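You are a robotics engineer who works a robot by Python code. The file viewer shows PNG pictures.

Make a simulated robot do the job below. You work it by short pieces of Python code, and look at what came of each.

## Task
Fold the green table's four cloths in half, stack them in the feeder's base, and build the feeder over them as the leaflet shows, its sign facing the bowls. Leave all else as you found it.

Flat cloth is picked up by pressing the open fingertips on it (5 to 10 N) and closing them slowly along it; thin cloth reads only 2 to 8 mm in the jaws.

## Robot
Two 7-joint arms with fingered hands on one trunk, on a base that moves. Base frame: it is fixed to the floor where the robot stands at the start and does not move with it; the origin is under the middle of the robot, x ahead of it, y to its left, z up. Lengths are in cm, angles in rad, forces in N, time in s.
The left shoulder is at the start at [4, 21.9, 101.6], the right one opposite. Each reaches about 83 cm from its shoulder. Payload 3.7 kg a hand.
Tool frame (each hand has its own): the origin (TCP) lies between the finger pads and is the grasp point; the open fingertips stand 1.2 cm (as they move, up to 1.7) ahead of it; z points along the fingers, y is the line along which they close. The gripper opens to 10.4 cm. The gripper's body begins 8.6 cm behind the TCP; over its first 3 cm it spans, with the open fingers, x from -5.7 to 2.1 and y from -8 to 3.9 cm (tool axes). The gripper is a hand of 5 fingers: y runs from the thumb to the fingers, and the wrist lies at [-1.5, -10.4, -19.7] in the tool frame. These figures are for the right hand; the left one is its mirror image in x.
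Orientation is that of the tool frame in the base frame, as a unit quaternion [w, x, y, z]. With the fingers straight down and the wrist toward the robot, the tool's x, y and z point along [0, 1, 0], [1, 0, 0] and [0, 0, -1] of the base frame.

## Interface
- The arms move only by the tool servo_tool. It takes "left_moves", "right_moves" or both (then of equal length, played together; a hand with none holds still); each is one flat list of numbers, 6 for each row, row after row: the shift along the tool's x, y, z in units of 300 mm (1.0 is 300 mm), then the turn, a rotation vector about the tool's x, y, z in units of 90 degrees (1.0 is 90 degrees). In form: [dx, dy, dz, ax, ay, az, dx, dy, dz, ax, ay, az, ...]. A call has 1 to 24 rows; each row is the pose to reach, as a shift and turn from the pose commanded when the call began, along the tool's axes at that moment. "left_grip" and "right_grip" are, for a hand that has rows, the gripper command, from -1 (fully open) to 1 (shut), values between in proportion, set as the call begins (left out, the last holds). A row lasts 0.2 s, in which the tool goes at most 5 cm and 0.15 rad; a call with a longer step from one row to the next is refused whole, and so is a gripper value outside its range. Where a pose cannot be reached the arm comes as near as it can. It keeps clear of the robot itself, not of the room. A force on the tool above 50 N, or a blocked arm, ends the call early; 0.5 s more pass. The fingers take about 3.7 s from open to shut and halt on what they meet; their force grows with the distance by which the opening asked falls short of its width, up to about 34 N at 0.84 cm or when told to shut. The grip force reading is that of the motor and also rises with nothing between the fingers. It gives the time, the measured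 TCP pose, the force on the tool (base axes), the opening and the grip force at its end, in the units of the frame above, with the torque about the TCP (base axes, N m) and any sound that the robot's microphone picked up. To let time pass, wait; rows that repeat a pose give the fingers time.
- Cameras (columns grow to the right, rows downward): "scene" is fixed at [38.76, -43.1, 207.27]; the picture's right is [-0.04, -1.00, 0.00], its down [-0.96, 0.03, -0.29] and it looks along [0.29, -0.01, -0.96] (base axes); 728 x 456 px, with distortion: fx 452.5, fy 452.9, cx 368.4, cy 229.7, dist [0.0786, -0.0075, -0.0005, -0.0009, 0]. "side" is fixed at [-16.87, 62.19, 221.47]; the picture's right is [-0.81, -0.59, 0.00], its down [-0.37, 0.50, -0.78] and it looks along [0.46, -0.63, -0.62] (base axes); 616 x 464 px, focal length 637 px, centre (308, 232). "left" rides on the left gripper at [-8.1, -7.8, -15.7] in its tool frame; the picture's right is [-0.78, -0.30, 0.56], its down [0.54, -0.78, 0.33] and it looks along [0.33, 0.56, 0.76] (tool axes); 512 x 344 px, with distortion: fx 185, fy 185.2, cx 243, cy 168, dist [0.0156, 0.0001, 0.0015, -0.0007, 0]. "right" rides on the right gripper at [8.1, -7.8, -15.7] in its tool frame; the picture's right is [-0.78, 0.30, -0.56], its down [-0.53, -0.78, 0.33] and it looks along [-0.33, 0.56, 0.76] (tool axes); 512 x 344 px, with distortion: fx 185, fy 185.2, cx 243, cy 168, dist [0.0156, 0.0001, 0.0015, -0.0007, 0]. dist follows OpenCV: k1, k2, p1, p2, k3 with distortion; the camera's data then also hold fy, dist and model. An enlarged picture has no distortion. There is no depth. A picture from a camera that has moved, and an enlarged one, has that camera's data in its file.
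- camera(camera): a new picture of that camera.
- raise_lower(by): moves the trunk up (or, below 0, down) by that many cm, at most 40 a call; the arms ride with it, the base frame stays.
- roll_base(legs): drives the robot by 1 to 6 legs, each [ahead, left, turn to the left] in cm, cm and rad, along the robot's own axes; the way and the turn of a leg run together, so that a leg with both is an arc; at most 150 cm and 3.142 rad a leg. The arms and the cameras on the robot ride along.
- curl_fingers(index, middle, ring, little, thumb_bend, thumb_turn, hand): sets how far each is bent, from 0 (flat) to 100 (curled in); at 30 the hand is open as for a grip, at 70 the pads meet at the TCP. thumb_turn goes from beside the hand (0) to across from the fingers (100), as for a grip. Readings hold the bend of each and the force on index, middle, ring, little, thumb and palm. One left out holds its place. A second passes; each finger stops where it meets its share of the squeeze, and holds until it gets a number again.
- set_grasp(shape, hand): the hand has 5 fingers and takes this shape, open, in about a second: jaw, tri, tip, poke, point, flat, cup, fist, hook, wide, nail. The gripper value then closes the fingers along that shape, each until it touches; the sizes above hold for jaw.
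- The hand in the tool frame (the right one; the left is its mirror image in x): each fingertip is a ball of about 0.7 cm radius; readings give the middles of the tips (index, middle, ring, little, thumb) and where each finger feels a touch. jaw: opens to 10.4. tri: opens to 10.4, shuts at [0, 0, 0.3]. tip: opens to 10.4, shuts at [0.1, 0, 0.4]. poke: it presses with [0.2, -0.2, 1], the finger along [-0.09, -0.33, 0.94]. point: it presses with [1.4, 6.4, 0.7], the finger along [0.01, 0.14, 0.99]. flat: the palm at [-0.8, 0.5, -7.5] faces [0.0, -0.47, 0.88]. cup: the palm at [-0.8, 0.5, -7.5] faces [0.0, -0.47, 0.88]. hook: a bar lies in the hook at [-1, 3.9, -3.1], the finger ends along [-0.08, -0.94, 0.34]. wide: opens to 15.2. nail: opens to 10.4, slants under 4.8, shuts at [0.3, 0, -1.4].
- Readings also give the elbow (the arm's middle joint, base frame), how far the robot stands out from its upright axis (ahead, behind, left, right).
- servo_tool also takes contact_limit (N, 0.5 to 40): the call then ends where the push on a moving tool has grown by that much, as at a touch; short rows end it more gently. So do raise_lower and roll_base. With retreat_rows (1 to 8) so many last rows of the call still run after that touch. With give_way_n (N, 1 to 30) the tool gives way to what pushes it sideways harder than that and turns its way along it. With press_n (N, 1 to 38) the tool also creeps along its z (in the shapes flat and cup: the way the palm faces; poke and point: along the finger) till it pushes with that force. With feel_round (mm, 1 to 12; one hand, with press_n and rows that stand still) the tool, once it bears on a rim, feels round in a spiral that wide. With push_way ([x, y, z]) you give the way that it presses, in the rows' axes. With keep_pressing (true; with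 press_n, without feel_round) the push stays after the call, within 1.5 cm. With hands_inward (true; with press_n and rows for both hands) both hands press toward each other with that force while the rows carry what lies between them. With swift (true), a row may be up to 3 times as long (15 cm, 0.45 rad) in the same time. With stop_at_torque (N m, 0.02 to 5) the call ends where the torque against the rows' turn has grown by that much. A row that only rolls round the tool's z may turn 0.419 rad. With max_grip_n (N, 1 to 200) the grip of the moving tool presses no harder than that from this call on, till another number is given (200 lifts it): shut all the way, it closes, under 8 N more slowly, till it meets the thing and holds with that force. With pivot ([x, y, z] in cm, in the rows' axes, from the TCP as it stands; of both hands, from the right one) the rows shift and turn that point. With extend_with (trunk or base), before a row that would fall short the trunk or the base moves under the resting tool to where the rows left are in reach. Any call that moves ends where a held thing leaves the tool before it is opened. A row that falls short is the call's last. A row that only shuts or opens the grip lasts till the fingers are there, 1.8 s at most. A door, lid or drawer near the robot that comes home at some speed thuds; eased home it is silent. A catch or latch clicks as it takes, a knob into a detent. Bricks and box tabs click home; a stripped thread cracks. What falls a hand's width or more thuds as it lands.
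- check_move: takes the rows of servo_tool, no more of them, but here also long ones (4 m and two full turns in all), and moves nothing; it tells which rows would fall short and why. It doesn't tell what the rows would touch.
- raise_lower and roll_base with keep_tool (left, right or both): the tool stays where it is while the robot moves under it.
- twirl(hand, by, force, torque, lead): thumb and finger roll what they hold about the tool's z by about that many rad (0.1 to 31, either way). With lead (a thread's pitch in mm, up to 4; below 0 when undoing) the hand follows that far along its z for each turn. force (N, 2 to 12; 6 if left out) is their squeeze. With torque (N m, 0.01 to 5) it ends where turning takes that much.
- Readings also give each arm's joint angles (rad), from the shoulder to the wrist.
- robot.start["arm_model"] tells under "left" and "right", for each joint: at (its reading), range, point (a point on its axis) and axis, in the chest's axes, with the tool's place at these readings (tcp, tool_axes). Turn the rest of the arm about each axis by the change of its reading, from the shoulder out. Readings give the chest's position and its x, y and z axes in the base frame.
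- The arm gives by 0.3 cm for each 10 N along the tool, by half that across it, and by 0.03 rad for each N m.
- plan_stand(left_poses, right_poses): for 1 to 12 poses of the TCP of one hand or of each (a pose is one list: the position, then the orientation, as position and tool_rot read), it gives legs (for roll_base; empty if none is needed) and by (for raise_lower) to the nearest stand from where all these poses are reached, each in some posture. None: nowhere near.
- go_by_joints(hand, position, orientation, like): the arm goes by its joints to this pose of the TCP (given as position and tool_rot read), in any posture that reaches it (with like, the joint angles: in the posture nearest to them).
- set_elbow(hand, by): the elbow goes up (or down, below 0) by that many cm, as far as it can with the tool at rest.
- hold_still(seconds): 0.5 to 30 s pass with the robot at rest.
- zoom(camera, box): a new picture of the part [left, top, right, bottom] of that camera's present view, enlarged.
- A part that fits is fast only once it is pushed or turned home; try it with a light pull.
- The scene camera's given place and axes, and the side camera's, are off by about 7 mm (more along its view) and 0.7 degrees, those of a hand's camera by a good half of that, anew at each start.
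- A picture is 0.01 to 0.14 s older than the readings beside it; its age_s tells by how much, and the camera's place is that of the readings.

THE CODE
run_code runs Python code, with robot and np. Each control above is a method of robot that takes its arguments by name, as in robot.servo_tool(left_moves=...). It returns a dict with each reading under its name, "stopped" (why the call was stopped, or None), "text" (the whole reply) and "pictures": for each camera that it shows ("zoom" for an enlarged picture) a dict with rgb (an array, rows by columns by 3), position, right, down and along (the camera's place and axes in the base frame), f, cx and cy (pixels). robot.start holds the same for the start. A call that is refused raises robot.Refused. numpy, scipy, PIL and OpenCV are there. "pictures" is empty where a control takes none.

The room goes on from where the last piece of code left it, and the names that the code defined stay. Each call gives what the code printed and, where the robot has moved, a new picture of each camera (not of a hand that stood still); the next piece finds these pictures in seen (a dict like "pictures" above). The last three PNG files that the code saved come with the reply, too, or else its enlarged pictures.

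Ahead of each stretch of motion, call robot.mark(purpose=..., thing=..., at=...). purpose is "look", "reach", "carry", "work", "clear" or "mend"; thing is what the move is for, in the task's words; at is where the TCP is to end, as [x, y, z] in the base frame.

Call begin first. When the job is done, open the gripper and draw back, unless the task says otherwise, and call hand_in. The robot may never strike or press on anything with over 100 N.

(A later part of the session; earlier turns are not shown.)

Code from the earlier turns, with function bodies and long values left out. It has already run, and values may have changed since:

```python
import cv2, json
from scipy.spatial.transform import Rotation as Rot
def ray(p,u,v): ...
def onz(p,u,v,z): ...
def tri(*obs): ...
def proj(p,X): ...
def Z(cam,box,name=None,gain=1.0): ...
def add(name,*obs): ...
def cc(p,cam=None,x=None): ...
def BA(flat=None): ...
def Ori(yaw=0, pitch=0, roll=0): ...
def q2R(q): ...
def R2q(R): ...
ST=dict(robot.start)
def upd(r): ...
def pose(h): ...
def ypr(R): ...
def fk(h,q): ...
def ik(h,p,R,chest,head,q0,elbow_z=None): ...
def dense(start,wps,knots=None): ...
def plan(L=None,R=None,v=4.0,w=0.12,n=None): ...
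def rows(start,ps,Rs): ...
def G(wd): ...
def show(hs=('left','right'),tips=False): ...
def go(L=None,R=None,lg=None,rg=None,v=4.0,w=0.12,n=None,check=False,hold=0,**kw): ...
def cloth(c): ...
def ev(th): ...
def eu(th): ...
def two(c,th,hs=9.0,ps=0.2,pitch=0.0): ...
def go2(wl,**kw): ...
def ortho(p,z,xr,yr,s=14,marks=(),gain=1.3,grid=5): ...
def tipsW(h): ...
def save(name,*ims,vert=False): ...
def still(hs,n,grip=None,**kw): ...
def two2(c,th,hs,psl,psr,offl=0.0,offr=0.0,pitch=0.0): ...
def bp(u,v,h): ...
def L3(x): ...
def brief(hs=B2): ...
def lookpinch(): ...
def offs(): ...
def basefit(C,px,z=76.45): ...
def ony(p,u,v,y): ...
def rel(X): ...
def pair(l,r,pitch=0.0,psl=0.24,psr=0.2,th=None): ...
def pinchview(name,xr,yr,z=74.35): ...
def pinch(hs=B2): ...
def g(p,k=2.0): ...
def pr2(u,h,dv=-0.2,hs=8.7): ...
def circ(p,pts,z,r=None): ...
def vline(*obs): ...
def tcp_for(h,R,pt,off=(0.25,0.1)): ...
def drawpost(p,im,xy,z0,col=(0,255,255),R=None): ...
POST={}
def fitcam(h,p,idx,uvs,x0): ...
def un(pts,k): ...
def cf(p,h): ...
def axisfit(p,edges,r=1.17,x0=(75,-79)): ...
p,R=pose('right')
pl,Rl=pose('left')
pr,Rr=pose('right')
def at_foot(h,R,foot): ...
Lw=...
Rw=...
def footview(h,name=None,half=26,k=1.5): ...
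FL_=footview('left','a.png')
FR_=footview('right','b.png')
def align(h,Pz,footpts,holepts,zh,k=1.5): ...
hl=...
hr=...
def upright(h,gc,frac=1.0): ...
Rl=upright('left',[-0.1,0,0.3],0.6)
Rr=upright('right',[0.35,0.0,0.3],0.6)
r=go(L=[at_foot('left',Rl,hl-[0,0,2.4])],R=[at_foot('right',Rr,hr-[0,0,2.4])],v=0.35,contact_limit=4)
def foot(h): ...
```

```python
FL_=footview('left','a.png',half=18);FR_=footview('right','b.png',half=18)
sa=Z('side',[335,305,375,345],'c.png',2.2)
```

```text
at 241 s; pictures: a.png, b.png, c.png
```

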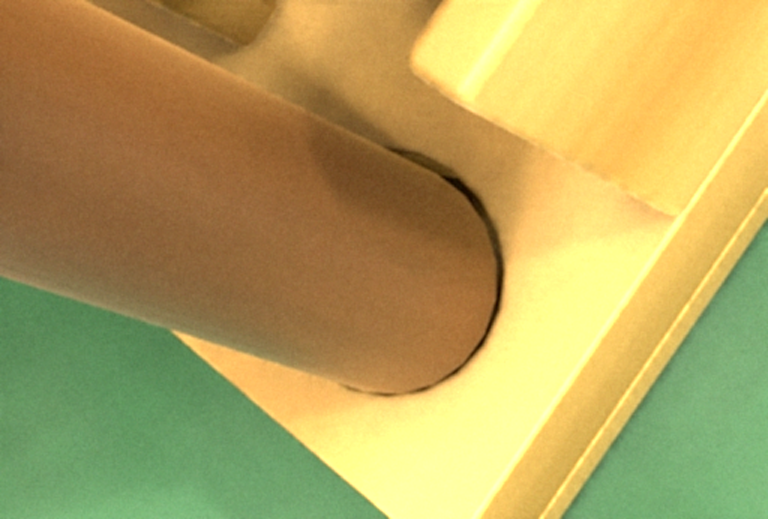

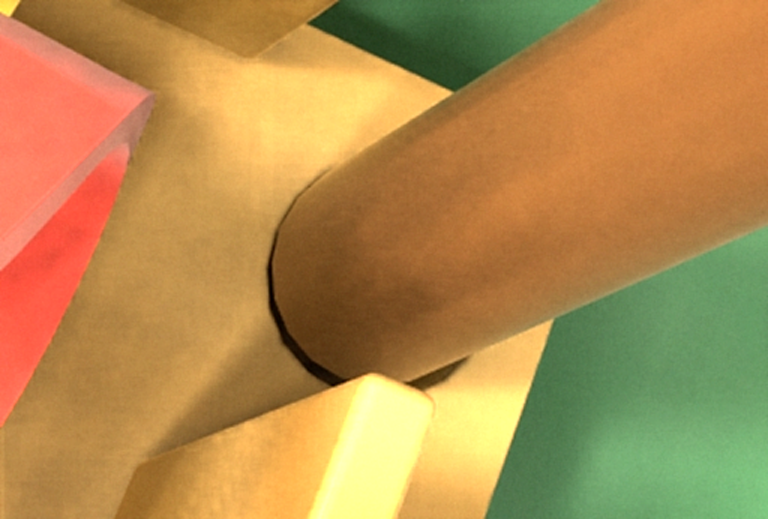

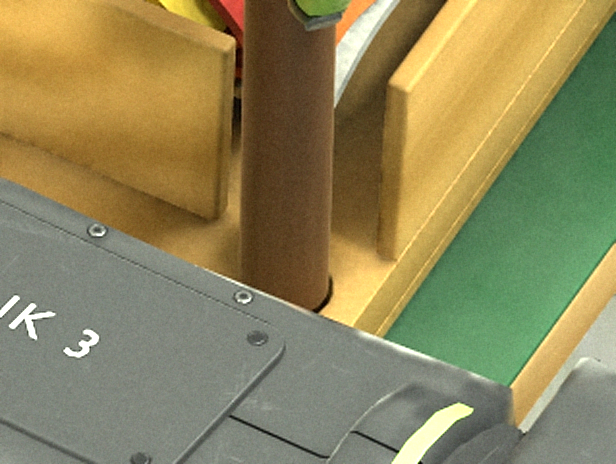

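```python
dl=onz(FL_,(400+5)/1.5,(270-6)/1.5,76.8)-onz(FL_,400/1.5,270/1.5,76.8);dr=onz(FR_,(380+2)/1.5,(290+9)/1.5,76.45)-onz(FR_,380/1.5,290/1.5,76.45);print(dl,dr)
pl,Rl=pose('left');pr,Rr=pose('right')
go(L=[(pl+dl*1.2,Rl)],R=[(pr+dr*1.2,Rr)],n=1)
r=still(('left',),5,press_n=10,feel_round=3);print(r['text'][-420:]);print(foot('left')-hl);brief()
r=still(('right',),5,press_n=10,feel_round=3);print(r['text'][-420:]);print(foot('right')-hr);show()
```

```text
[-0.    -0.083  0.   ] [-0.073 -0.063  0.   ]
he left tool went since the first touch: [0.17, -0.01, -0.54]
trunk travel left (down, up): [-34.9, 12.3]
robot x, y, heading: [17.62, -45.15, 0.071]
stands out: [56.0, 37.0, 27.0, 59.0]
chest position: [17.66, -45.45, 111.11]
chest axes: [[0.9975, 0.0707, -0.0016], [-0.0706, 0.9975, 0.0027], [0.0018, -0.0026, 1.0]]
stopped in row 5 (left hand): the held thing left the tool; the commanded pose is now the measured one
[ 0.108 -0.11  -0.711]
244.9 stopped in row 5 (left hand): the held thing left the tool; the commanded pose is now the measured one | left z 88.44 Fz 0.0 w 0.0 gf 14.5 y [1.06, 0.47, 0.4, 0.64, -0.64] | right z 88.7 Fz -1.3 w 1.41 gf 13.1 y [1.53, 0.92, 0.92, 0.97, -1.63]

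right_elbow: [31.99, -96.99, 107.89]
right joints allow a turn about the tool's z of: [2.967, -1.745]
the right tool went since the first touch: [0.23, 0.04, -0.42]
trunk travel left (down, up): [-34.9, 12.3]
robot x, y, heading: [17.62, -45.15, 0.071]
stands out: [56.0, 38.0, 27.0, 59.0]
chest position: [17.6, -45.42, 111.11]
chest axes: [[0.9975, 0.0707, -0.0009], [-0.0707, 0.9975, 0.0023], [0.0011, -0.0023, 1.0]]
[ 0.34  -0.024 -0.594]
t 262.0 stopped None robot [17.62, -45.15, 0.071] chest [17.6, -45.42, 111.11]
left [ 52.87 -56.54  88.46] ypr [-0.396  0.004  0.005] F [-0.9, 0.1, 0.1] T [-0.02, -0.11, 0.03] w 0.02 gf 2.9 elbow [51.6, -22.7, 108.9]
   q [1.501, 0.002, -1.614, 1.981, 0.845, -1.529, 1.532] ff [0.1, 0.1, 0.1, 0.0, 0.1, 0.0]
right [ 71.59 -88.96  88.16] ypr [ 0.028 -0.023  0.008] F [-0.2, -1.1, 4.9] T [0.0, 0.05, -0.03] w 1.3 gf 20.5 elbow [31.99, -96.99, 107.89]
   q [0.977, 1.384, -0.986, 1.634, 1.272, -0.932, 0.325] ff [16.2, 2.2, 0.0, 0.0, 17.3, 0.0]
at 262 s; pictures: scene, right, left, side
```

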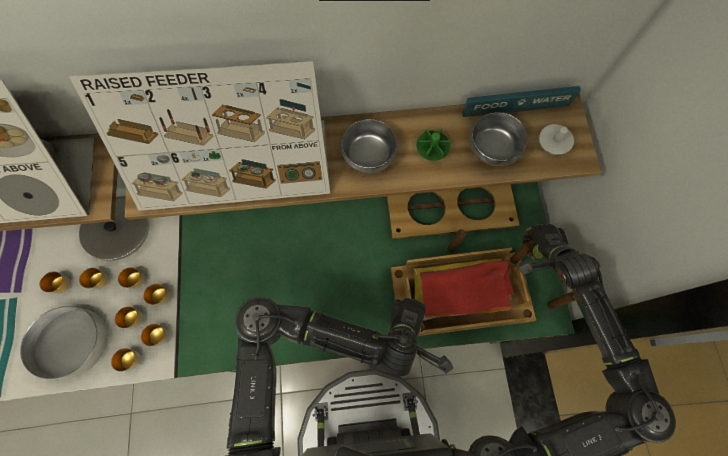

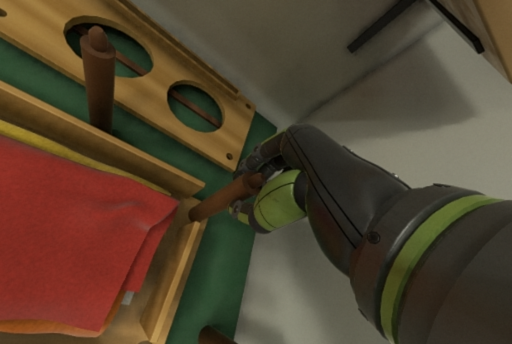

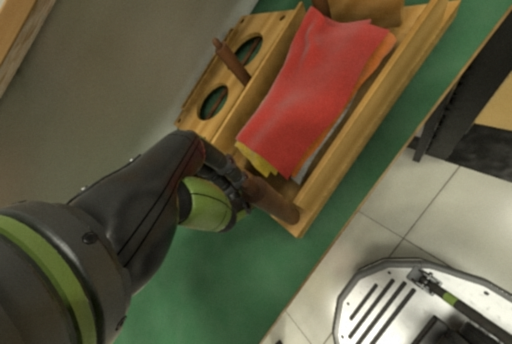

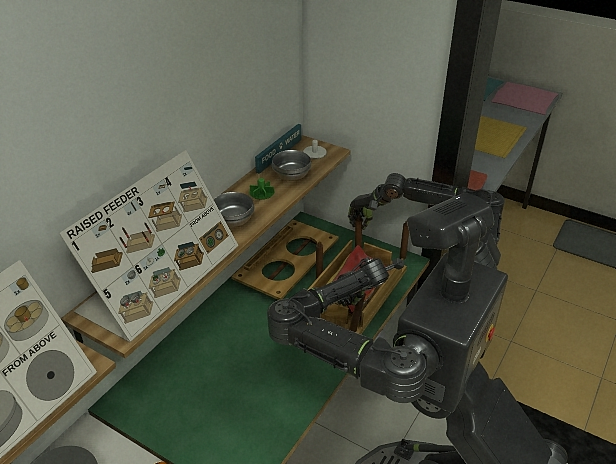

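```python
a=Z('left',[215,150,335,250],'a.png',2.2);FR_=footview('right','b.png',half=26)
sa=Z('side',[325,275,385,340],'c.png',2.2);print(ST['left_fingertips'],ST['right_touch'])
```

```text
[[-0.57, 0.76, 0.41], [1.13, 0.34, 0.37], [2.67, 0.4, -0.04], [4.36, 0.64, -1.18], [0.02, -0.36, 0.07]] [[0.74, 1.17, 0.44], [-0.66, 0.51, 0.45], None, None, [0.02, -1.08, 0.29]]
at 262 s; pictures: a.png, b.png, c.png
```

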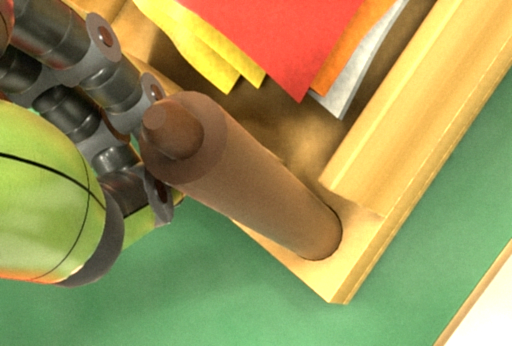

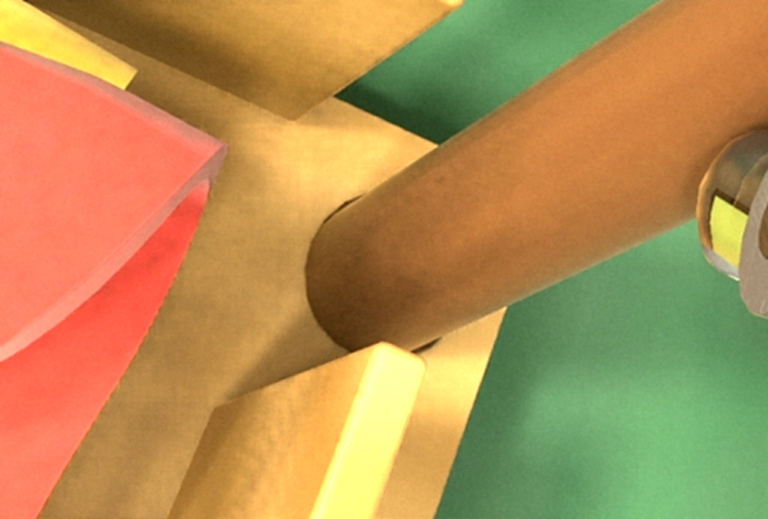

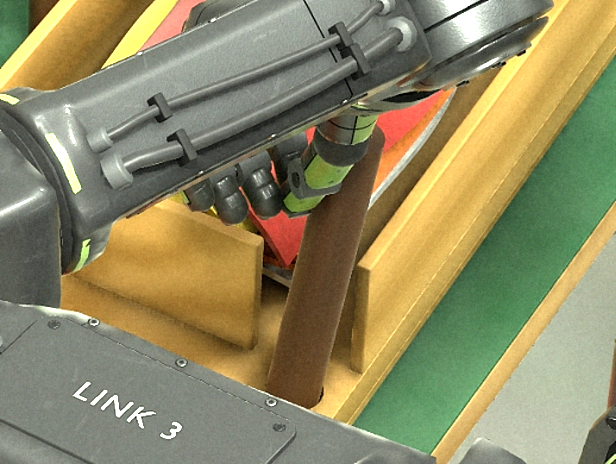

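```python
A_=cf(a,'left');SA=cc(sa,'side')
o,d=ray(A_,183,137);f0_=np.array([52.7,-56.5,76.6])
ts=np.linspace(5,25,2001);D=np.linalg.norm(o+ts[:,None]*d-f0_,axis=1);i=np.where(np.diff(np.sign(D-14.7)))[0];print('left shoulder cands',o+ts[i,None]*d)
o,d=ray(A_,155,118);D=np.linalg.norm(o+ts[:,None]*d-f0_,axis=1);i=np.where(np.diff(np.sign(D-16.3)))[0];print('left tip cands',o+ts[i,None]*d)
b=Z('right',[200,150,300,230],'a.png',2.4)
sb=Z('side',[335,195,395,265],'b.png',2.2)
c=Z('scene',[385,295,445,345],'c.png',2.0)
```

```text
left shoulder cands [[ 51.589 -58.249  91.155]]
left tip cands [[ 51.463 -58.419  92.744]]
at 262 s; pictures: a.png, b.png, c.png
```

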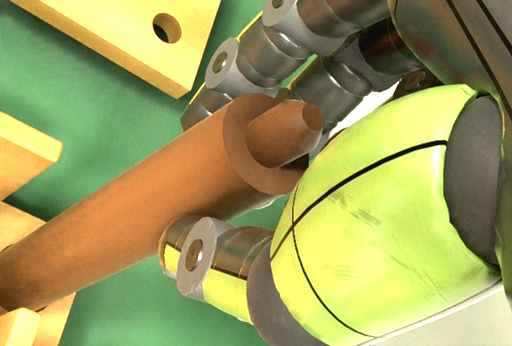

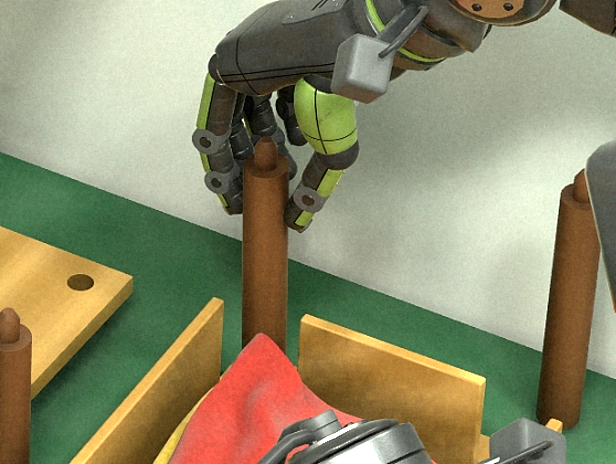

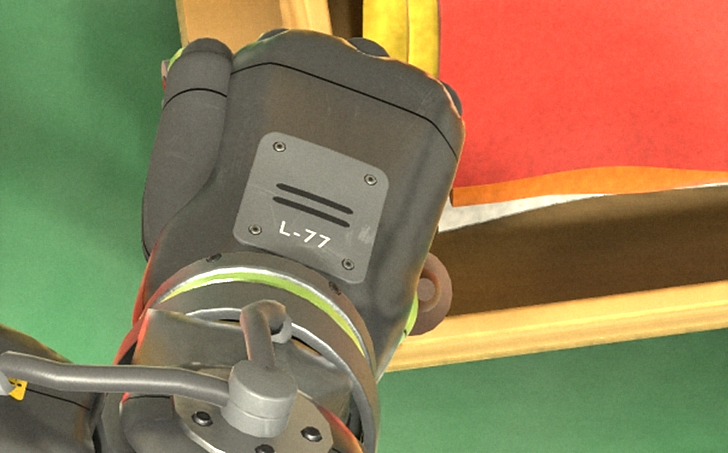

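```python
import inspect
a=robot.camera(camera='scene')['pictures']['scene']
s=robot.camera(camera='side')['pictures']['side']
l=robot.camera(camera='left')['pictures']['left']
r=robot.camera(camera='right')['pictures']['right']
from PIL import Image
Image.fromarray(a['rgb']).resize((1456,912),Image.LANCZOS).save('sc.png')
Image.fromarray(s['rgb']).resize((1232,928),Image.LANCZOS).save('sd.png')
Image.fromarray(np.hstack([l['rgb'],r['rgb']])).resize((2048,688),Image.LANCZOS).save('lr.png')
```

```text
at 262 s; pictures: sc.png, sd.png
```

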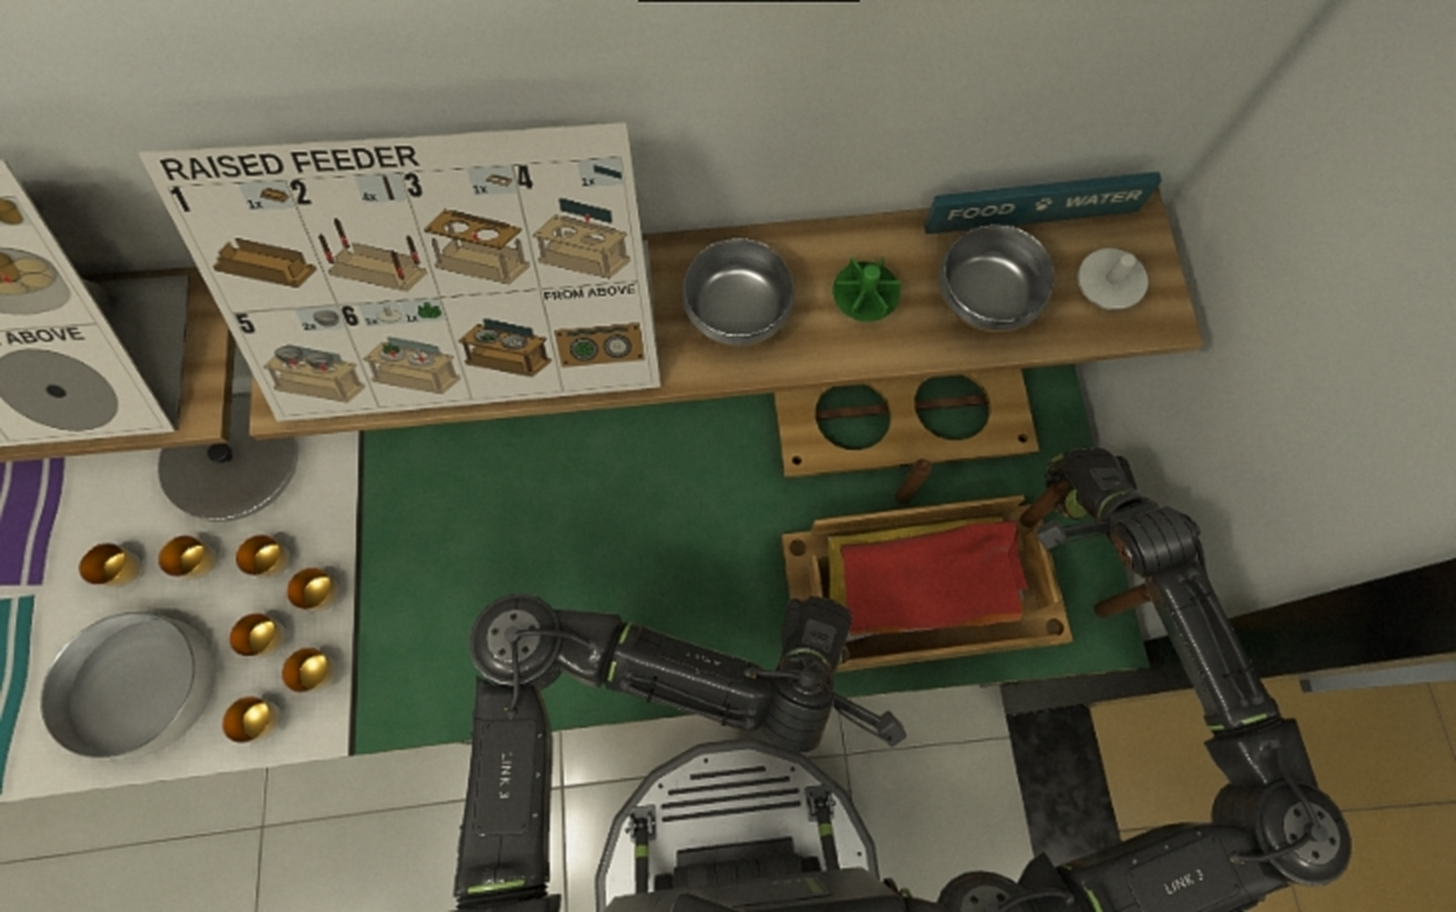

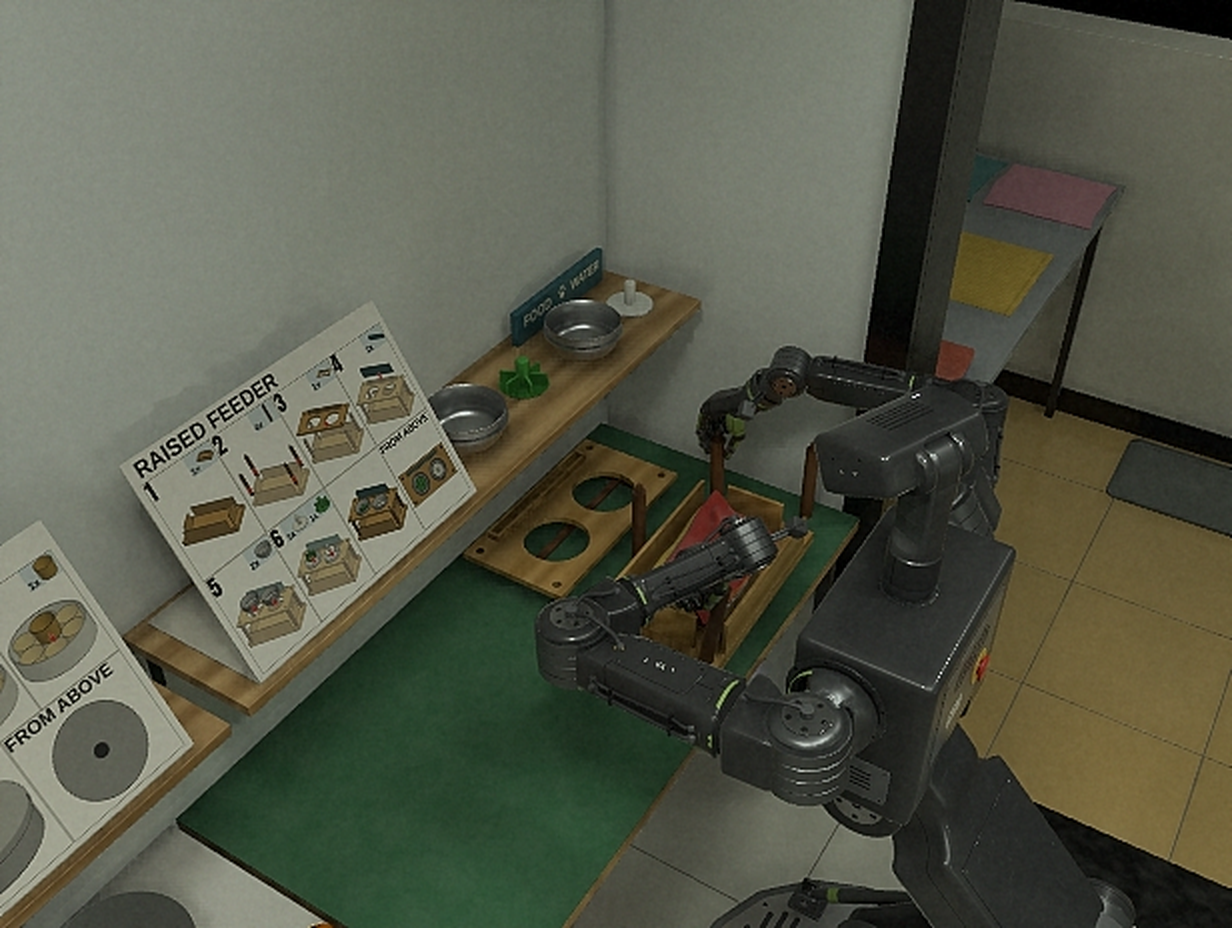

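View lr.png

```text
The path lr.png is not an absolute path, it should start with `/`. Maybe you meant /lr.png?
```

```python
show(tips=True)
print(POST,hl,hr)
save('lr.png',cv2.resize(np.hstack([g(l,2),g(r,2)]),None,fx=2,fy=2,interpolation=cv2.INTER_CUBIC))
zl=footview('left','fl.png',half=40)
zr=footview('right','fr.png',half=40)
```

```text
t 262.0 stopped None robot [17.62, -45.15, 0.071] chest [17.6, -45.42, 111.11]
left [ 52.87 -56.54  88.46] ypr [-0.396  0.004  0.005] F [-0.9, 0.1, 0.1] T [-0.02, -0.11, 0.03] w 0.02 gf 2.9 elbow [51.6, -22.7, 108.9]
   q [1.501, 0.002, -1.614, 1.981, 0.845, -1.529, 1.532] ff [0.1, 0.1, 0.1, 0.0, 0.1, 0.0]
   tips [[-0.57, 0.76, 0.41], [1.13, 0.34, 0.37], [2.67, 0.4, -0.04], [4.36, 0.64, -1.18], [0.02, -0.36, 0.07]]
right [ 71.59 -88.96  88.16] ypr [ 0.028 -0.023  0.008] F [-0.2, -1.1, 4.9] T [0.0, 0.05, -0.03] w 1.3 gf 20.5 elbow [31.99, -96.99, 107.89]
   q [0.977, 1.384, -0.986, 1.634, 1.272, -0.932, 0.325] ff [16.2, 2.2, 0.0, 0.0, 17.3, 0.0]
   tips [[0.76, 1.63, 0.46], [-1.09, 0.96, 0.37], [-2.64, 0.92, 0.06], [-4.17, 0.97, -1.23], [-0.09, -1.45, 0.23]]
{'left': array([-0.167,  0.008, 12.35 ]), 'right': array([ 0.197, -0.374, 12.301])} [ 52.694 -56.511  76.8  ] [ 71.148 -88.642  76.45 ]
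at 262 s; pictures: fl.png, fr.png
```

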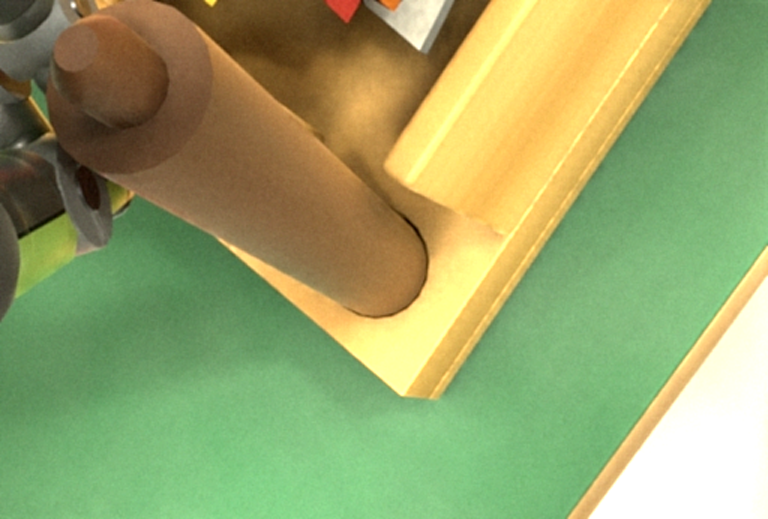

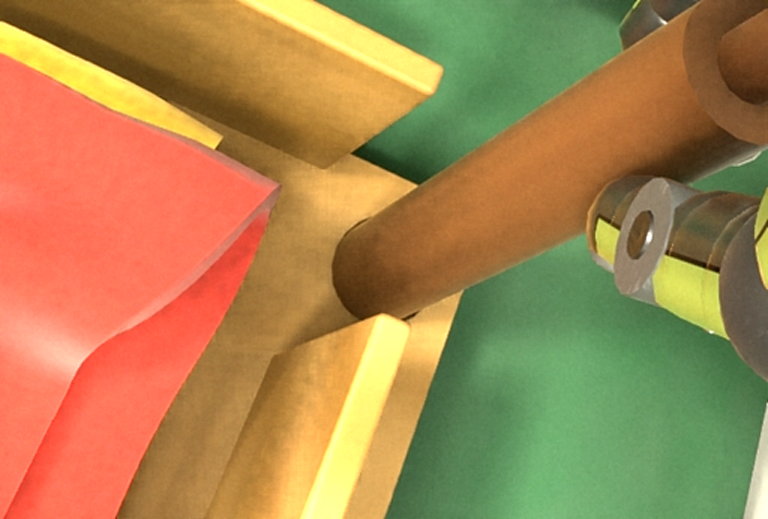

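```python
def zon(p,u,v,xy):
    o,d=ray(p,u,v);t=(np.array(xy)-o[:2])@d[:2]/(d[:2]@d[:2]);X=o+t*d;return X
sbc=cc(sb,'side')
print('FR tip',zon(sbc,265,140,(71.5,-88.9)),'sh',zon(sbc,265,168,(71.5,-88.9)))
print('p4 tip',zon(sbc,8,311,(75.95,-70.85)),'p2',zon(sbc,583,172,(58.6,-97.65)))
pr=cf(robot.camera(camera='right')['pictures']['right'],'right')
u,v=proj(pr,[71.2,-88.65,91.5])[0];print(u,v)
zr2=Z('right',[u-45,v-30,u+45,v+30]);save('a.png',cv2.resize(g(zr2,2.3),None,fx=2,fy=2,interpolation=cv2.INTER_CUBIC))
pl=cf(robot.camera(camera='left')['pictures']['left'],'left')
u,v=proj(pl,[51.6,-58.25,91.2])[0];print(u,v)
zl2=Z('left',[u-75,v-50,u+75,v+50]);save('b.png',cv2.resize(g(zl2,2.3),None,fx=2,fy=2,interpolation=cv2.INTER_CUBIC))
s2=Z('side',[325,275,385,345]);save('c.png',cv2.resize(g(s2,2.3),None,fx=2,fy=2,interpolation=cv2.INTER_CUBIC))
```

```text
FR tip [ 72.292 -88.432  92.079] sh [ 72.223 -88.473  90.284]
p4 tip [ 75.995 -70.819  90.593] p2 [ 58.685 -97.61   90.395]
257.9831176234762 185.63646598059026
253.60155046548124 189.27399436392105
at 262 s; pictures: a.png, b.png, c.png
```

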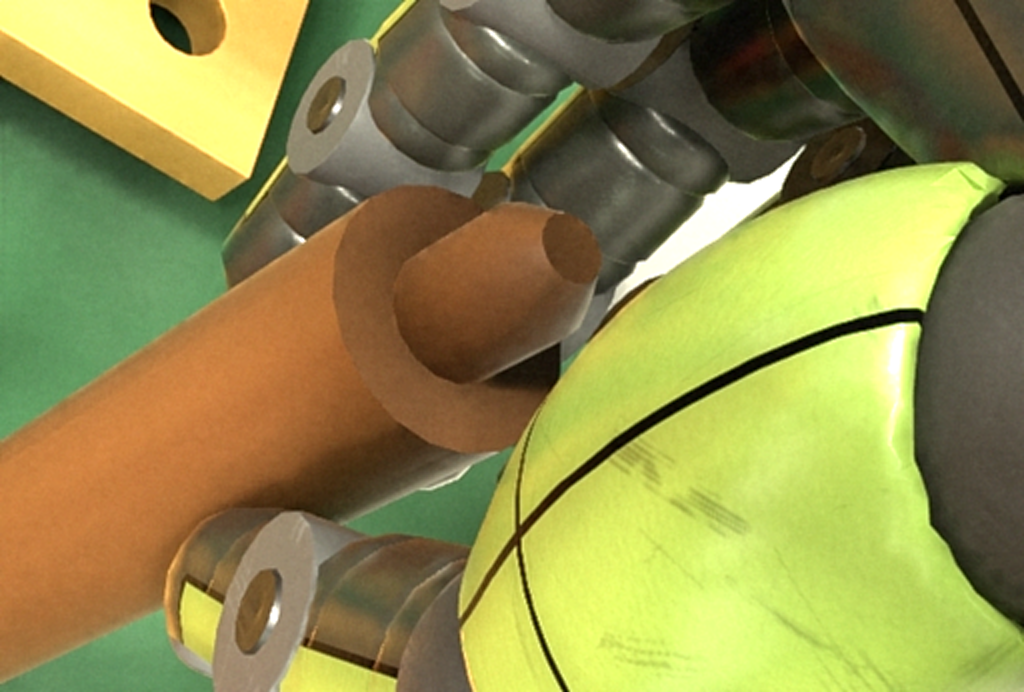

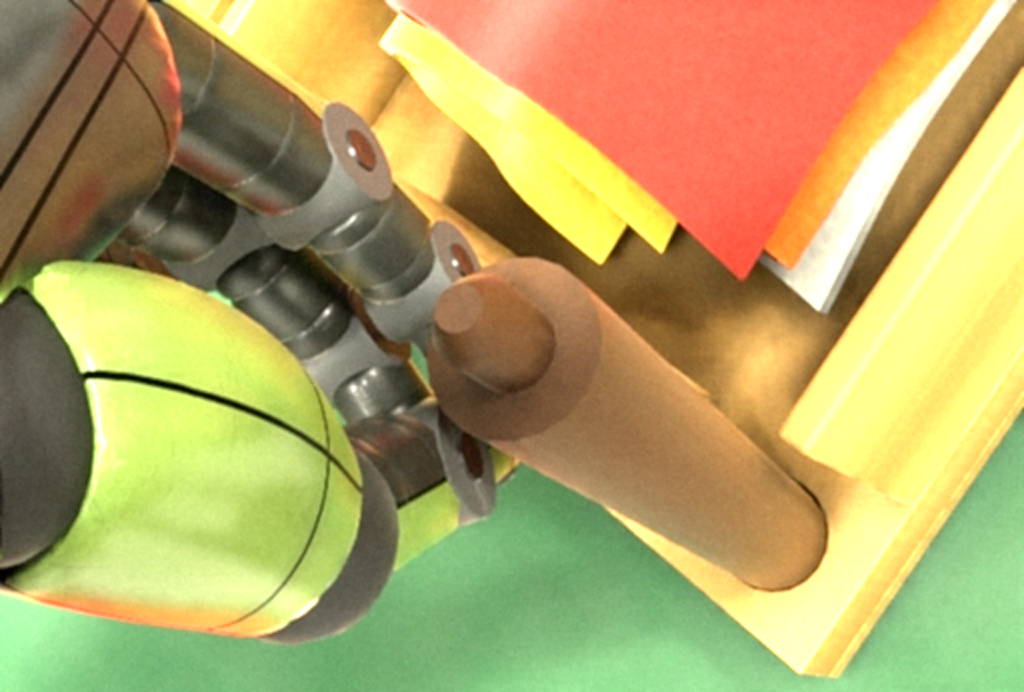

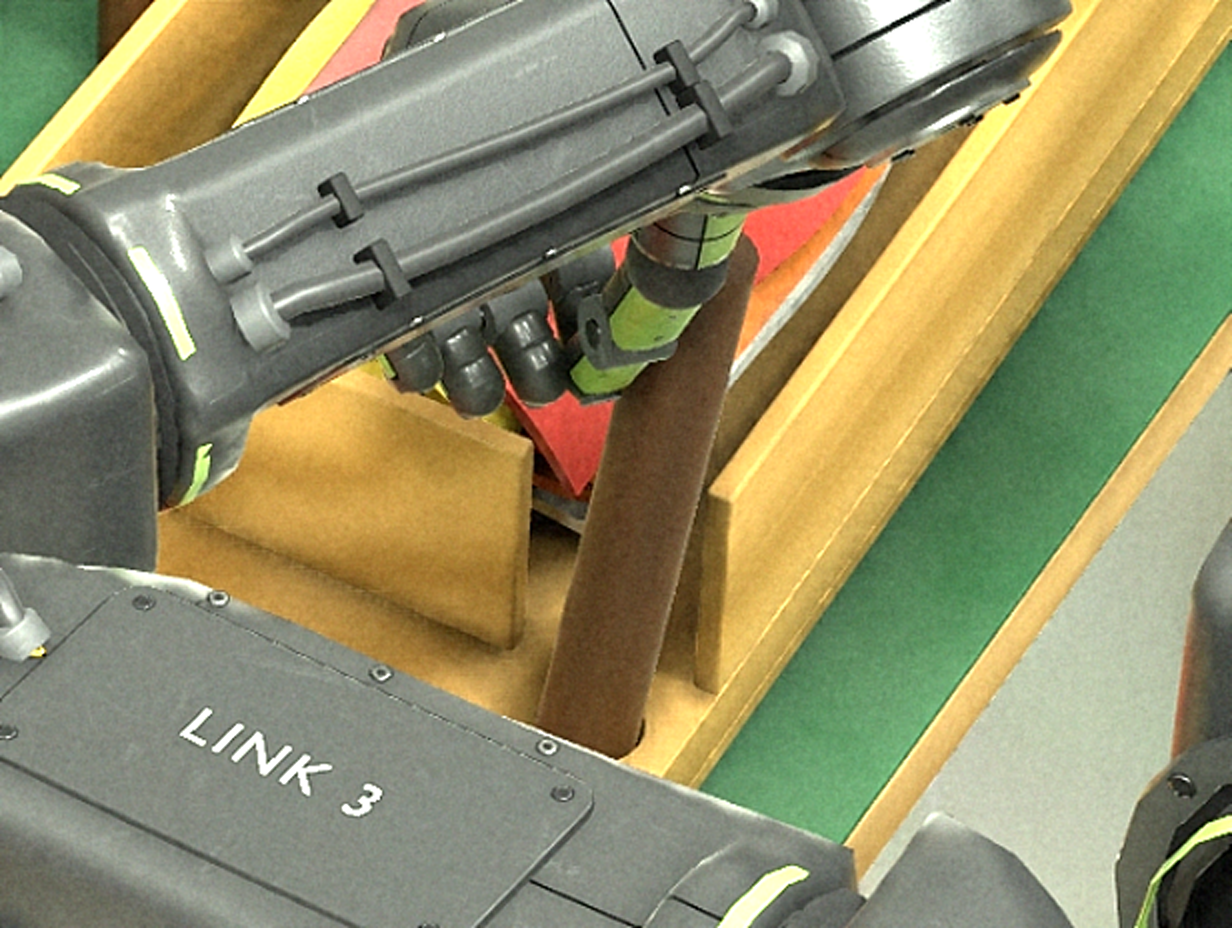

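```python
zr2c=cf(zr2,'right');zl2c=cf(zl2,'left');s2c=cc(s2,'side')
uv=un([(571,247)],2)[0]
print('FR tip',tri((zr2c,*uv),(sbc,265,140)),tri((cc(zr2,'right'),*uv),(sbc,265,140)))
# shoulder circle with known radius -> depth
pts=un([(333,280),(345,225),(400,186),(445,189),(345,340),(380,400),(430,440),(480,452),(515,443)],2)
for z in (89.5,90,90.5,91): print(z,circ(zr2c,pts,z))
uv=un([(458,308)],2)[0];u2=un([(746,240)],2)[0]
print('NL tip',tri((zl2c,*uv),(s2c,*u2)))
pts=un([(527,258),(575,277),(600,330),(585,390),(540,430),(495,441),(450,420),(428,370)],2)
for z in (90,90.5,91,91.5): print(z,circ(zl2c,pts,z))
```

```text
FR tip (array([ 72.522, -88.959,  91.52 ]), [0.13, 0.13]) (array([ 72.134, -88.171,  92.299]), [0.0, 0.0])
89.5 (array([ 72.539, -89.095,   1.265]), np.float64(0.03847124104418986))
90 (array([ 72.184, -88.831,   1.221]), np.float64(0.037132045510733125))
90.5 (array([ 71.829, -88.567,   1.177]), np.float64(0.03579284998003596))
91 (array([ 71.473, -88.304,   1.133]), np.float64(0.034453654447516024))
NL tip (array([ 51.335, -58.216,  91.818]), [0.69, 0.69])
90 (array([ 52.406, -57.998,   1.321]), np.float64(0.052595936756023365))
90.5 (array([ 52.079, -58.094,   1.275]), np.float64(0.05077193787104095))
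91 (array([ 51.751, -58.19 ,   1.229]), np.float64(0.048947938986732))
91.5 (array([ 51.424, -58.287,   1.184]), np.float64(0.04712394010173204))
at 262 s; pictures: none, as the robot has not moved
```

```python
ims=[]
pa=cc(a,'scene')
for nm,pic,X,half in (('scene',pa,(68.37,-54.66,76.45),9),('scene',pa,(56.0,-89.75,76.45),9),('right',pr,(55.7,-90,76.45),20),('left',pl,(68.37,-55.0,76.8),16)):
    u,v=proj(pic,X)[0];print(nm,u,v)
    try:
        z=Z(nm,[u-half*1.5,v-half,u+half*1.5,v+half]);ims.append(cv2.resize(g(z,2.3),(750,500),interpolation=cv2.INTER_CUBIC))
    except Exception as e: print(e);ims.append(np.zeros((500,750,3),np.uint8))
save('a.png',np.vstack([np.hstack(ims[:2]),np.hstack(ims[2:])]))
z=Z('scene',[140,85,215,150]);save('b.png',cv2.resize(g(z,1.5),None,fx=2,fy=2,interpolation=cv2.INTER_CUBIC))
```

```text
scene 398.7848440782078 273.7381515945905
scene 527.206725467586 313.50875987123993
right 138.96851307691733 357.39147884088754
377.39147884088754 is not a number from 0 to 344
left 230.1658570135937 169.98248486295705
at 262 s; pictures: a.png, b.png
```

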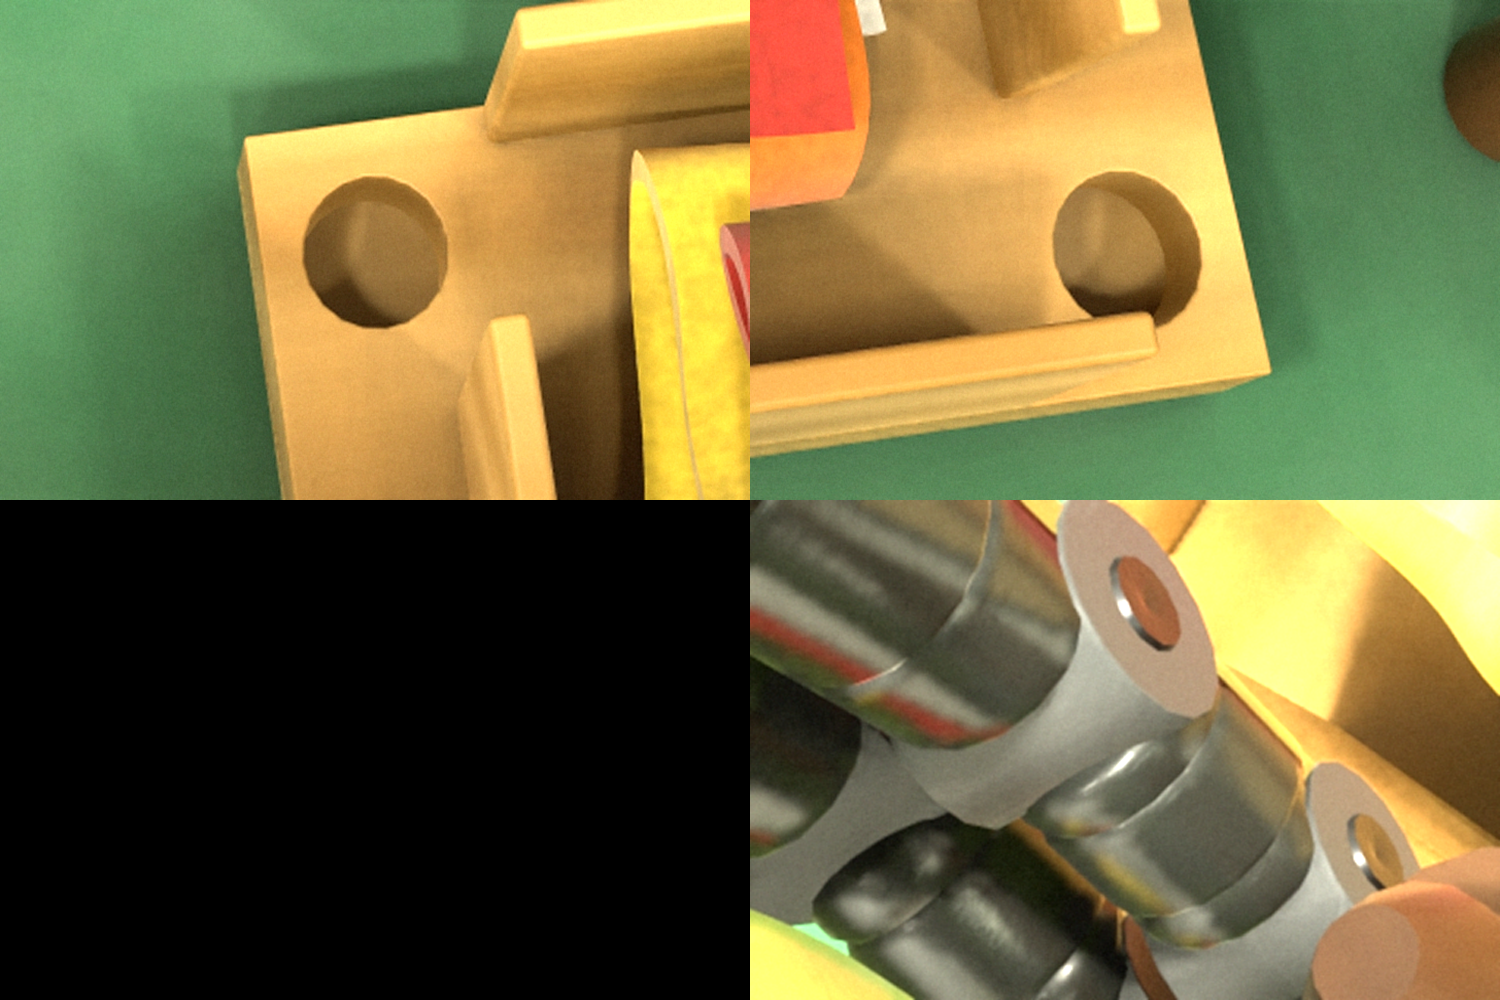

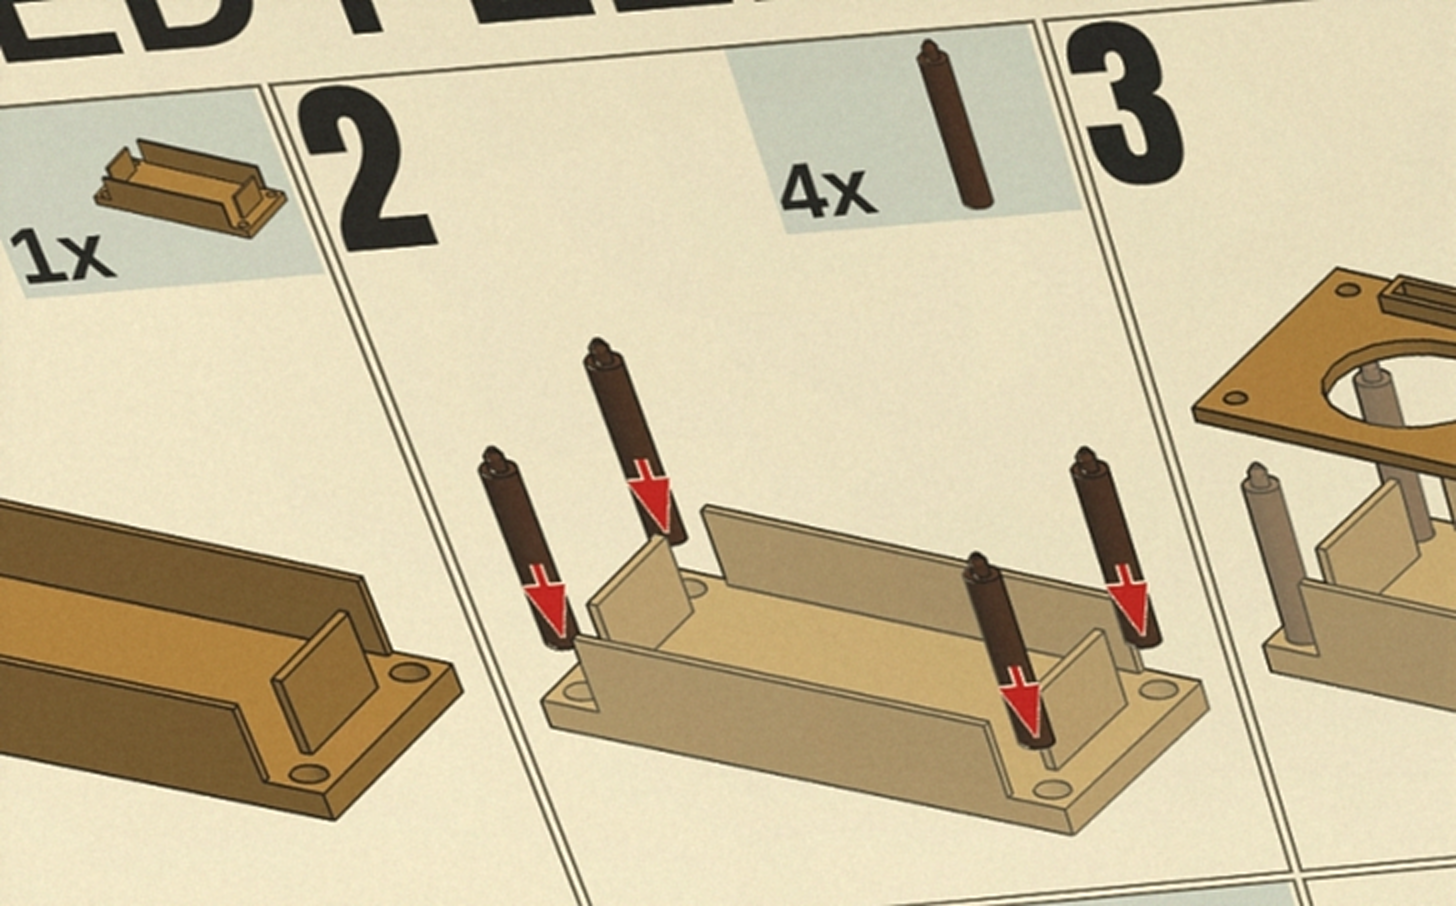

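```python
robot.mark(purpose='work',thing='far right post',at=[71.05,-89.05,86.9])
Rr=upright('right',(0.42,0.09,0.3));f0=foot('right');print(f0,ypr(Rr),at_foot('right',Rr,f0)[0])
go(R=[at_foot('right',Rr,f0)],n=4,press_n=6);show(('right',),True)
r_=still(('right',),6,press_n=16);print(r_['text'][:700]);show(('right',),True)
```

```text
[ 71.487 -88.666  75.856] [ 0.028 -0.039  0.019] [ 71.398 -89.094  88.156]
t 263.1 stopped None robot [17.62, -45.15, 0.071] chest [17.6, -45.38, 111.11]
right [ 71.4  -89.02  88.13] ypr [ 0.025 -0.033  0.018] F [-0.5, 0.4, 5.5] T [0.01, 0.08, -0.01] w 1.3 gf 20.2 elbow [31.61, -97.19, 108.1]
   q [0.965, 1.4, -0.986, 1.641, 1.285, -0.906, 0.326] ff [16.1, 1.7, 0.1, 0.0, 17.2, 0.1]
   tips [[0.76, 1.63, 0.46], [-1.09, 0.96, 0.37], [-2.64, 0.92, 0.06], [-4.17, 0.97, -1.23], [0.02, -1.52, 0.31]]
time_s: 264.6
left_position: [52.79, -56.49, 88.5]
left_tool_rot: [-0.002, 0.832, 0.554, 0.002]
left_wrist_force: [-0.8, 0.2, 0.0]
left_mean force: [-0.83, 0.11, 0.01]
left_wrist_torque: [-0.03, -0.1, 0.02]
left_width: 0.02
left_grip_force: 2.8
left_shape: jaw
left_bend: [70.0, 71.0, 71.0, 71.0, 72.0, 100.0]
left_finger forces: [0.0, 0.0, 0.1, 0.0, 0.1, 0.0]
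left_fingertips: [[-0.57, 0.76, 0.41], [1.13, 0.34, 0.37], [2.67, 0.4, -0.04], [4.36, 0.64, -1.18], [0.02, -0.36, 0.07]]
left_joint angles: [1.501, 0.0, -1.614, 1.979, 0.845, -1.529, 1.531]
left_elbow: [51.6, -22.79, 108.9]
right_position: [71.5, -89.02, 87.95]
right_tool_rot: [0.01, 0.698, 0.716, 0.023]
right_wrist_force: [-0.1, -0.6, 1
t 264.6 stopped None robot [17.62, -45.15, 0.071] chest [17.46, -45.33, 111.11]
right [ 71.5  -89.02  87.95] ypr [ 0.025 -0.047  0.018] F [-0.1, -0.6, 14.4] T [0.05, 0.01, -0.01] w 1.31 gf 20.1 elbow [31.49, -97.18, 107.99]
   q [0.953, 1.403, -0.986, 1.641, 1.281, -0.878, 0.332] ff [17.4, 1.7, 0.1, 0.0, 18.5, 0.0]
   tips [[0.76, 1.63, 0.46], [-1.09, 0.96, 0.37], [-2.64, 0.92, 0.06], [-4.17, 0.97, -1.23], [-0.02, -1.55, 0.17]]
at 265 s; pictures: scene, side
```

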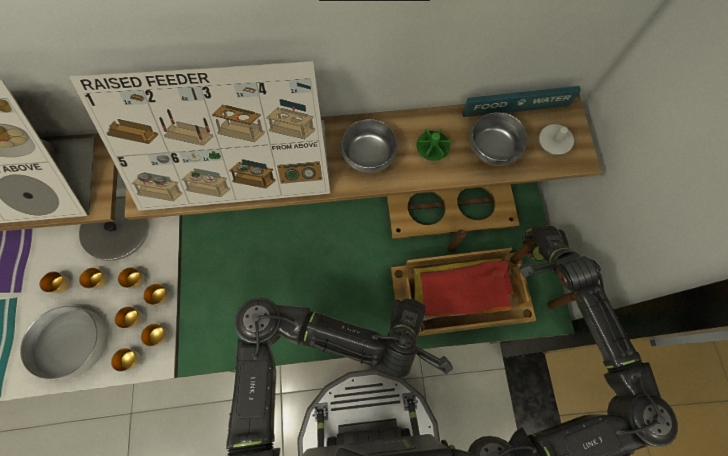

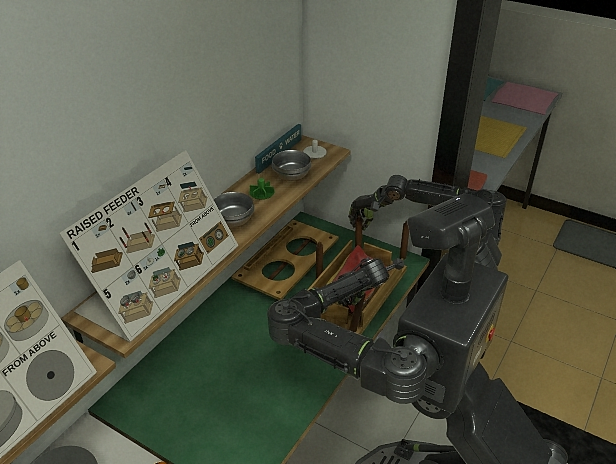

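```python
def postpics(h,xy,zt,zf=76.4,names=('a.png','b.png'),ht=22,hf=18):
    p=cf(robot.camera(camera=h)['pictures'][h],h);o=[]
    for X,half,nm in (((*xy,zt),ht,names[0]),((*xy,zf),hf,names[1])):
        u,v=proj(p,X)[0];z=Z(h,[u-half*1.48,v-half,u+half*1.48,v+half]);save(nm,cv2.resize(g(z,2.3),None,fx=2,fy=2,interpolation=cv2.INTER_CUBIC));o.append(cf(z,h))
    return o
zt,zf=postpics('right',(71.4,-88.65),91)
sb2=Z('side',[345,205,375,250]);save('c.png',cv2.resize(g(sb2,2.3),None,fx=1.5,fy=1.5,interpolation=cv2.INTER_CUBIC))
```

```text
at 265 s; pictures: a.png, b.png, c.png
```

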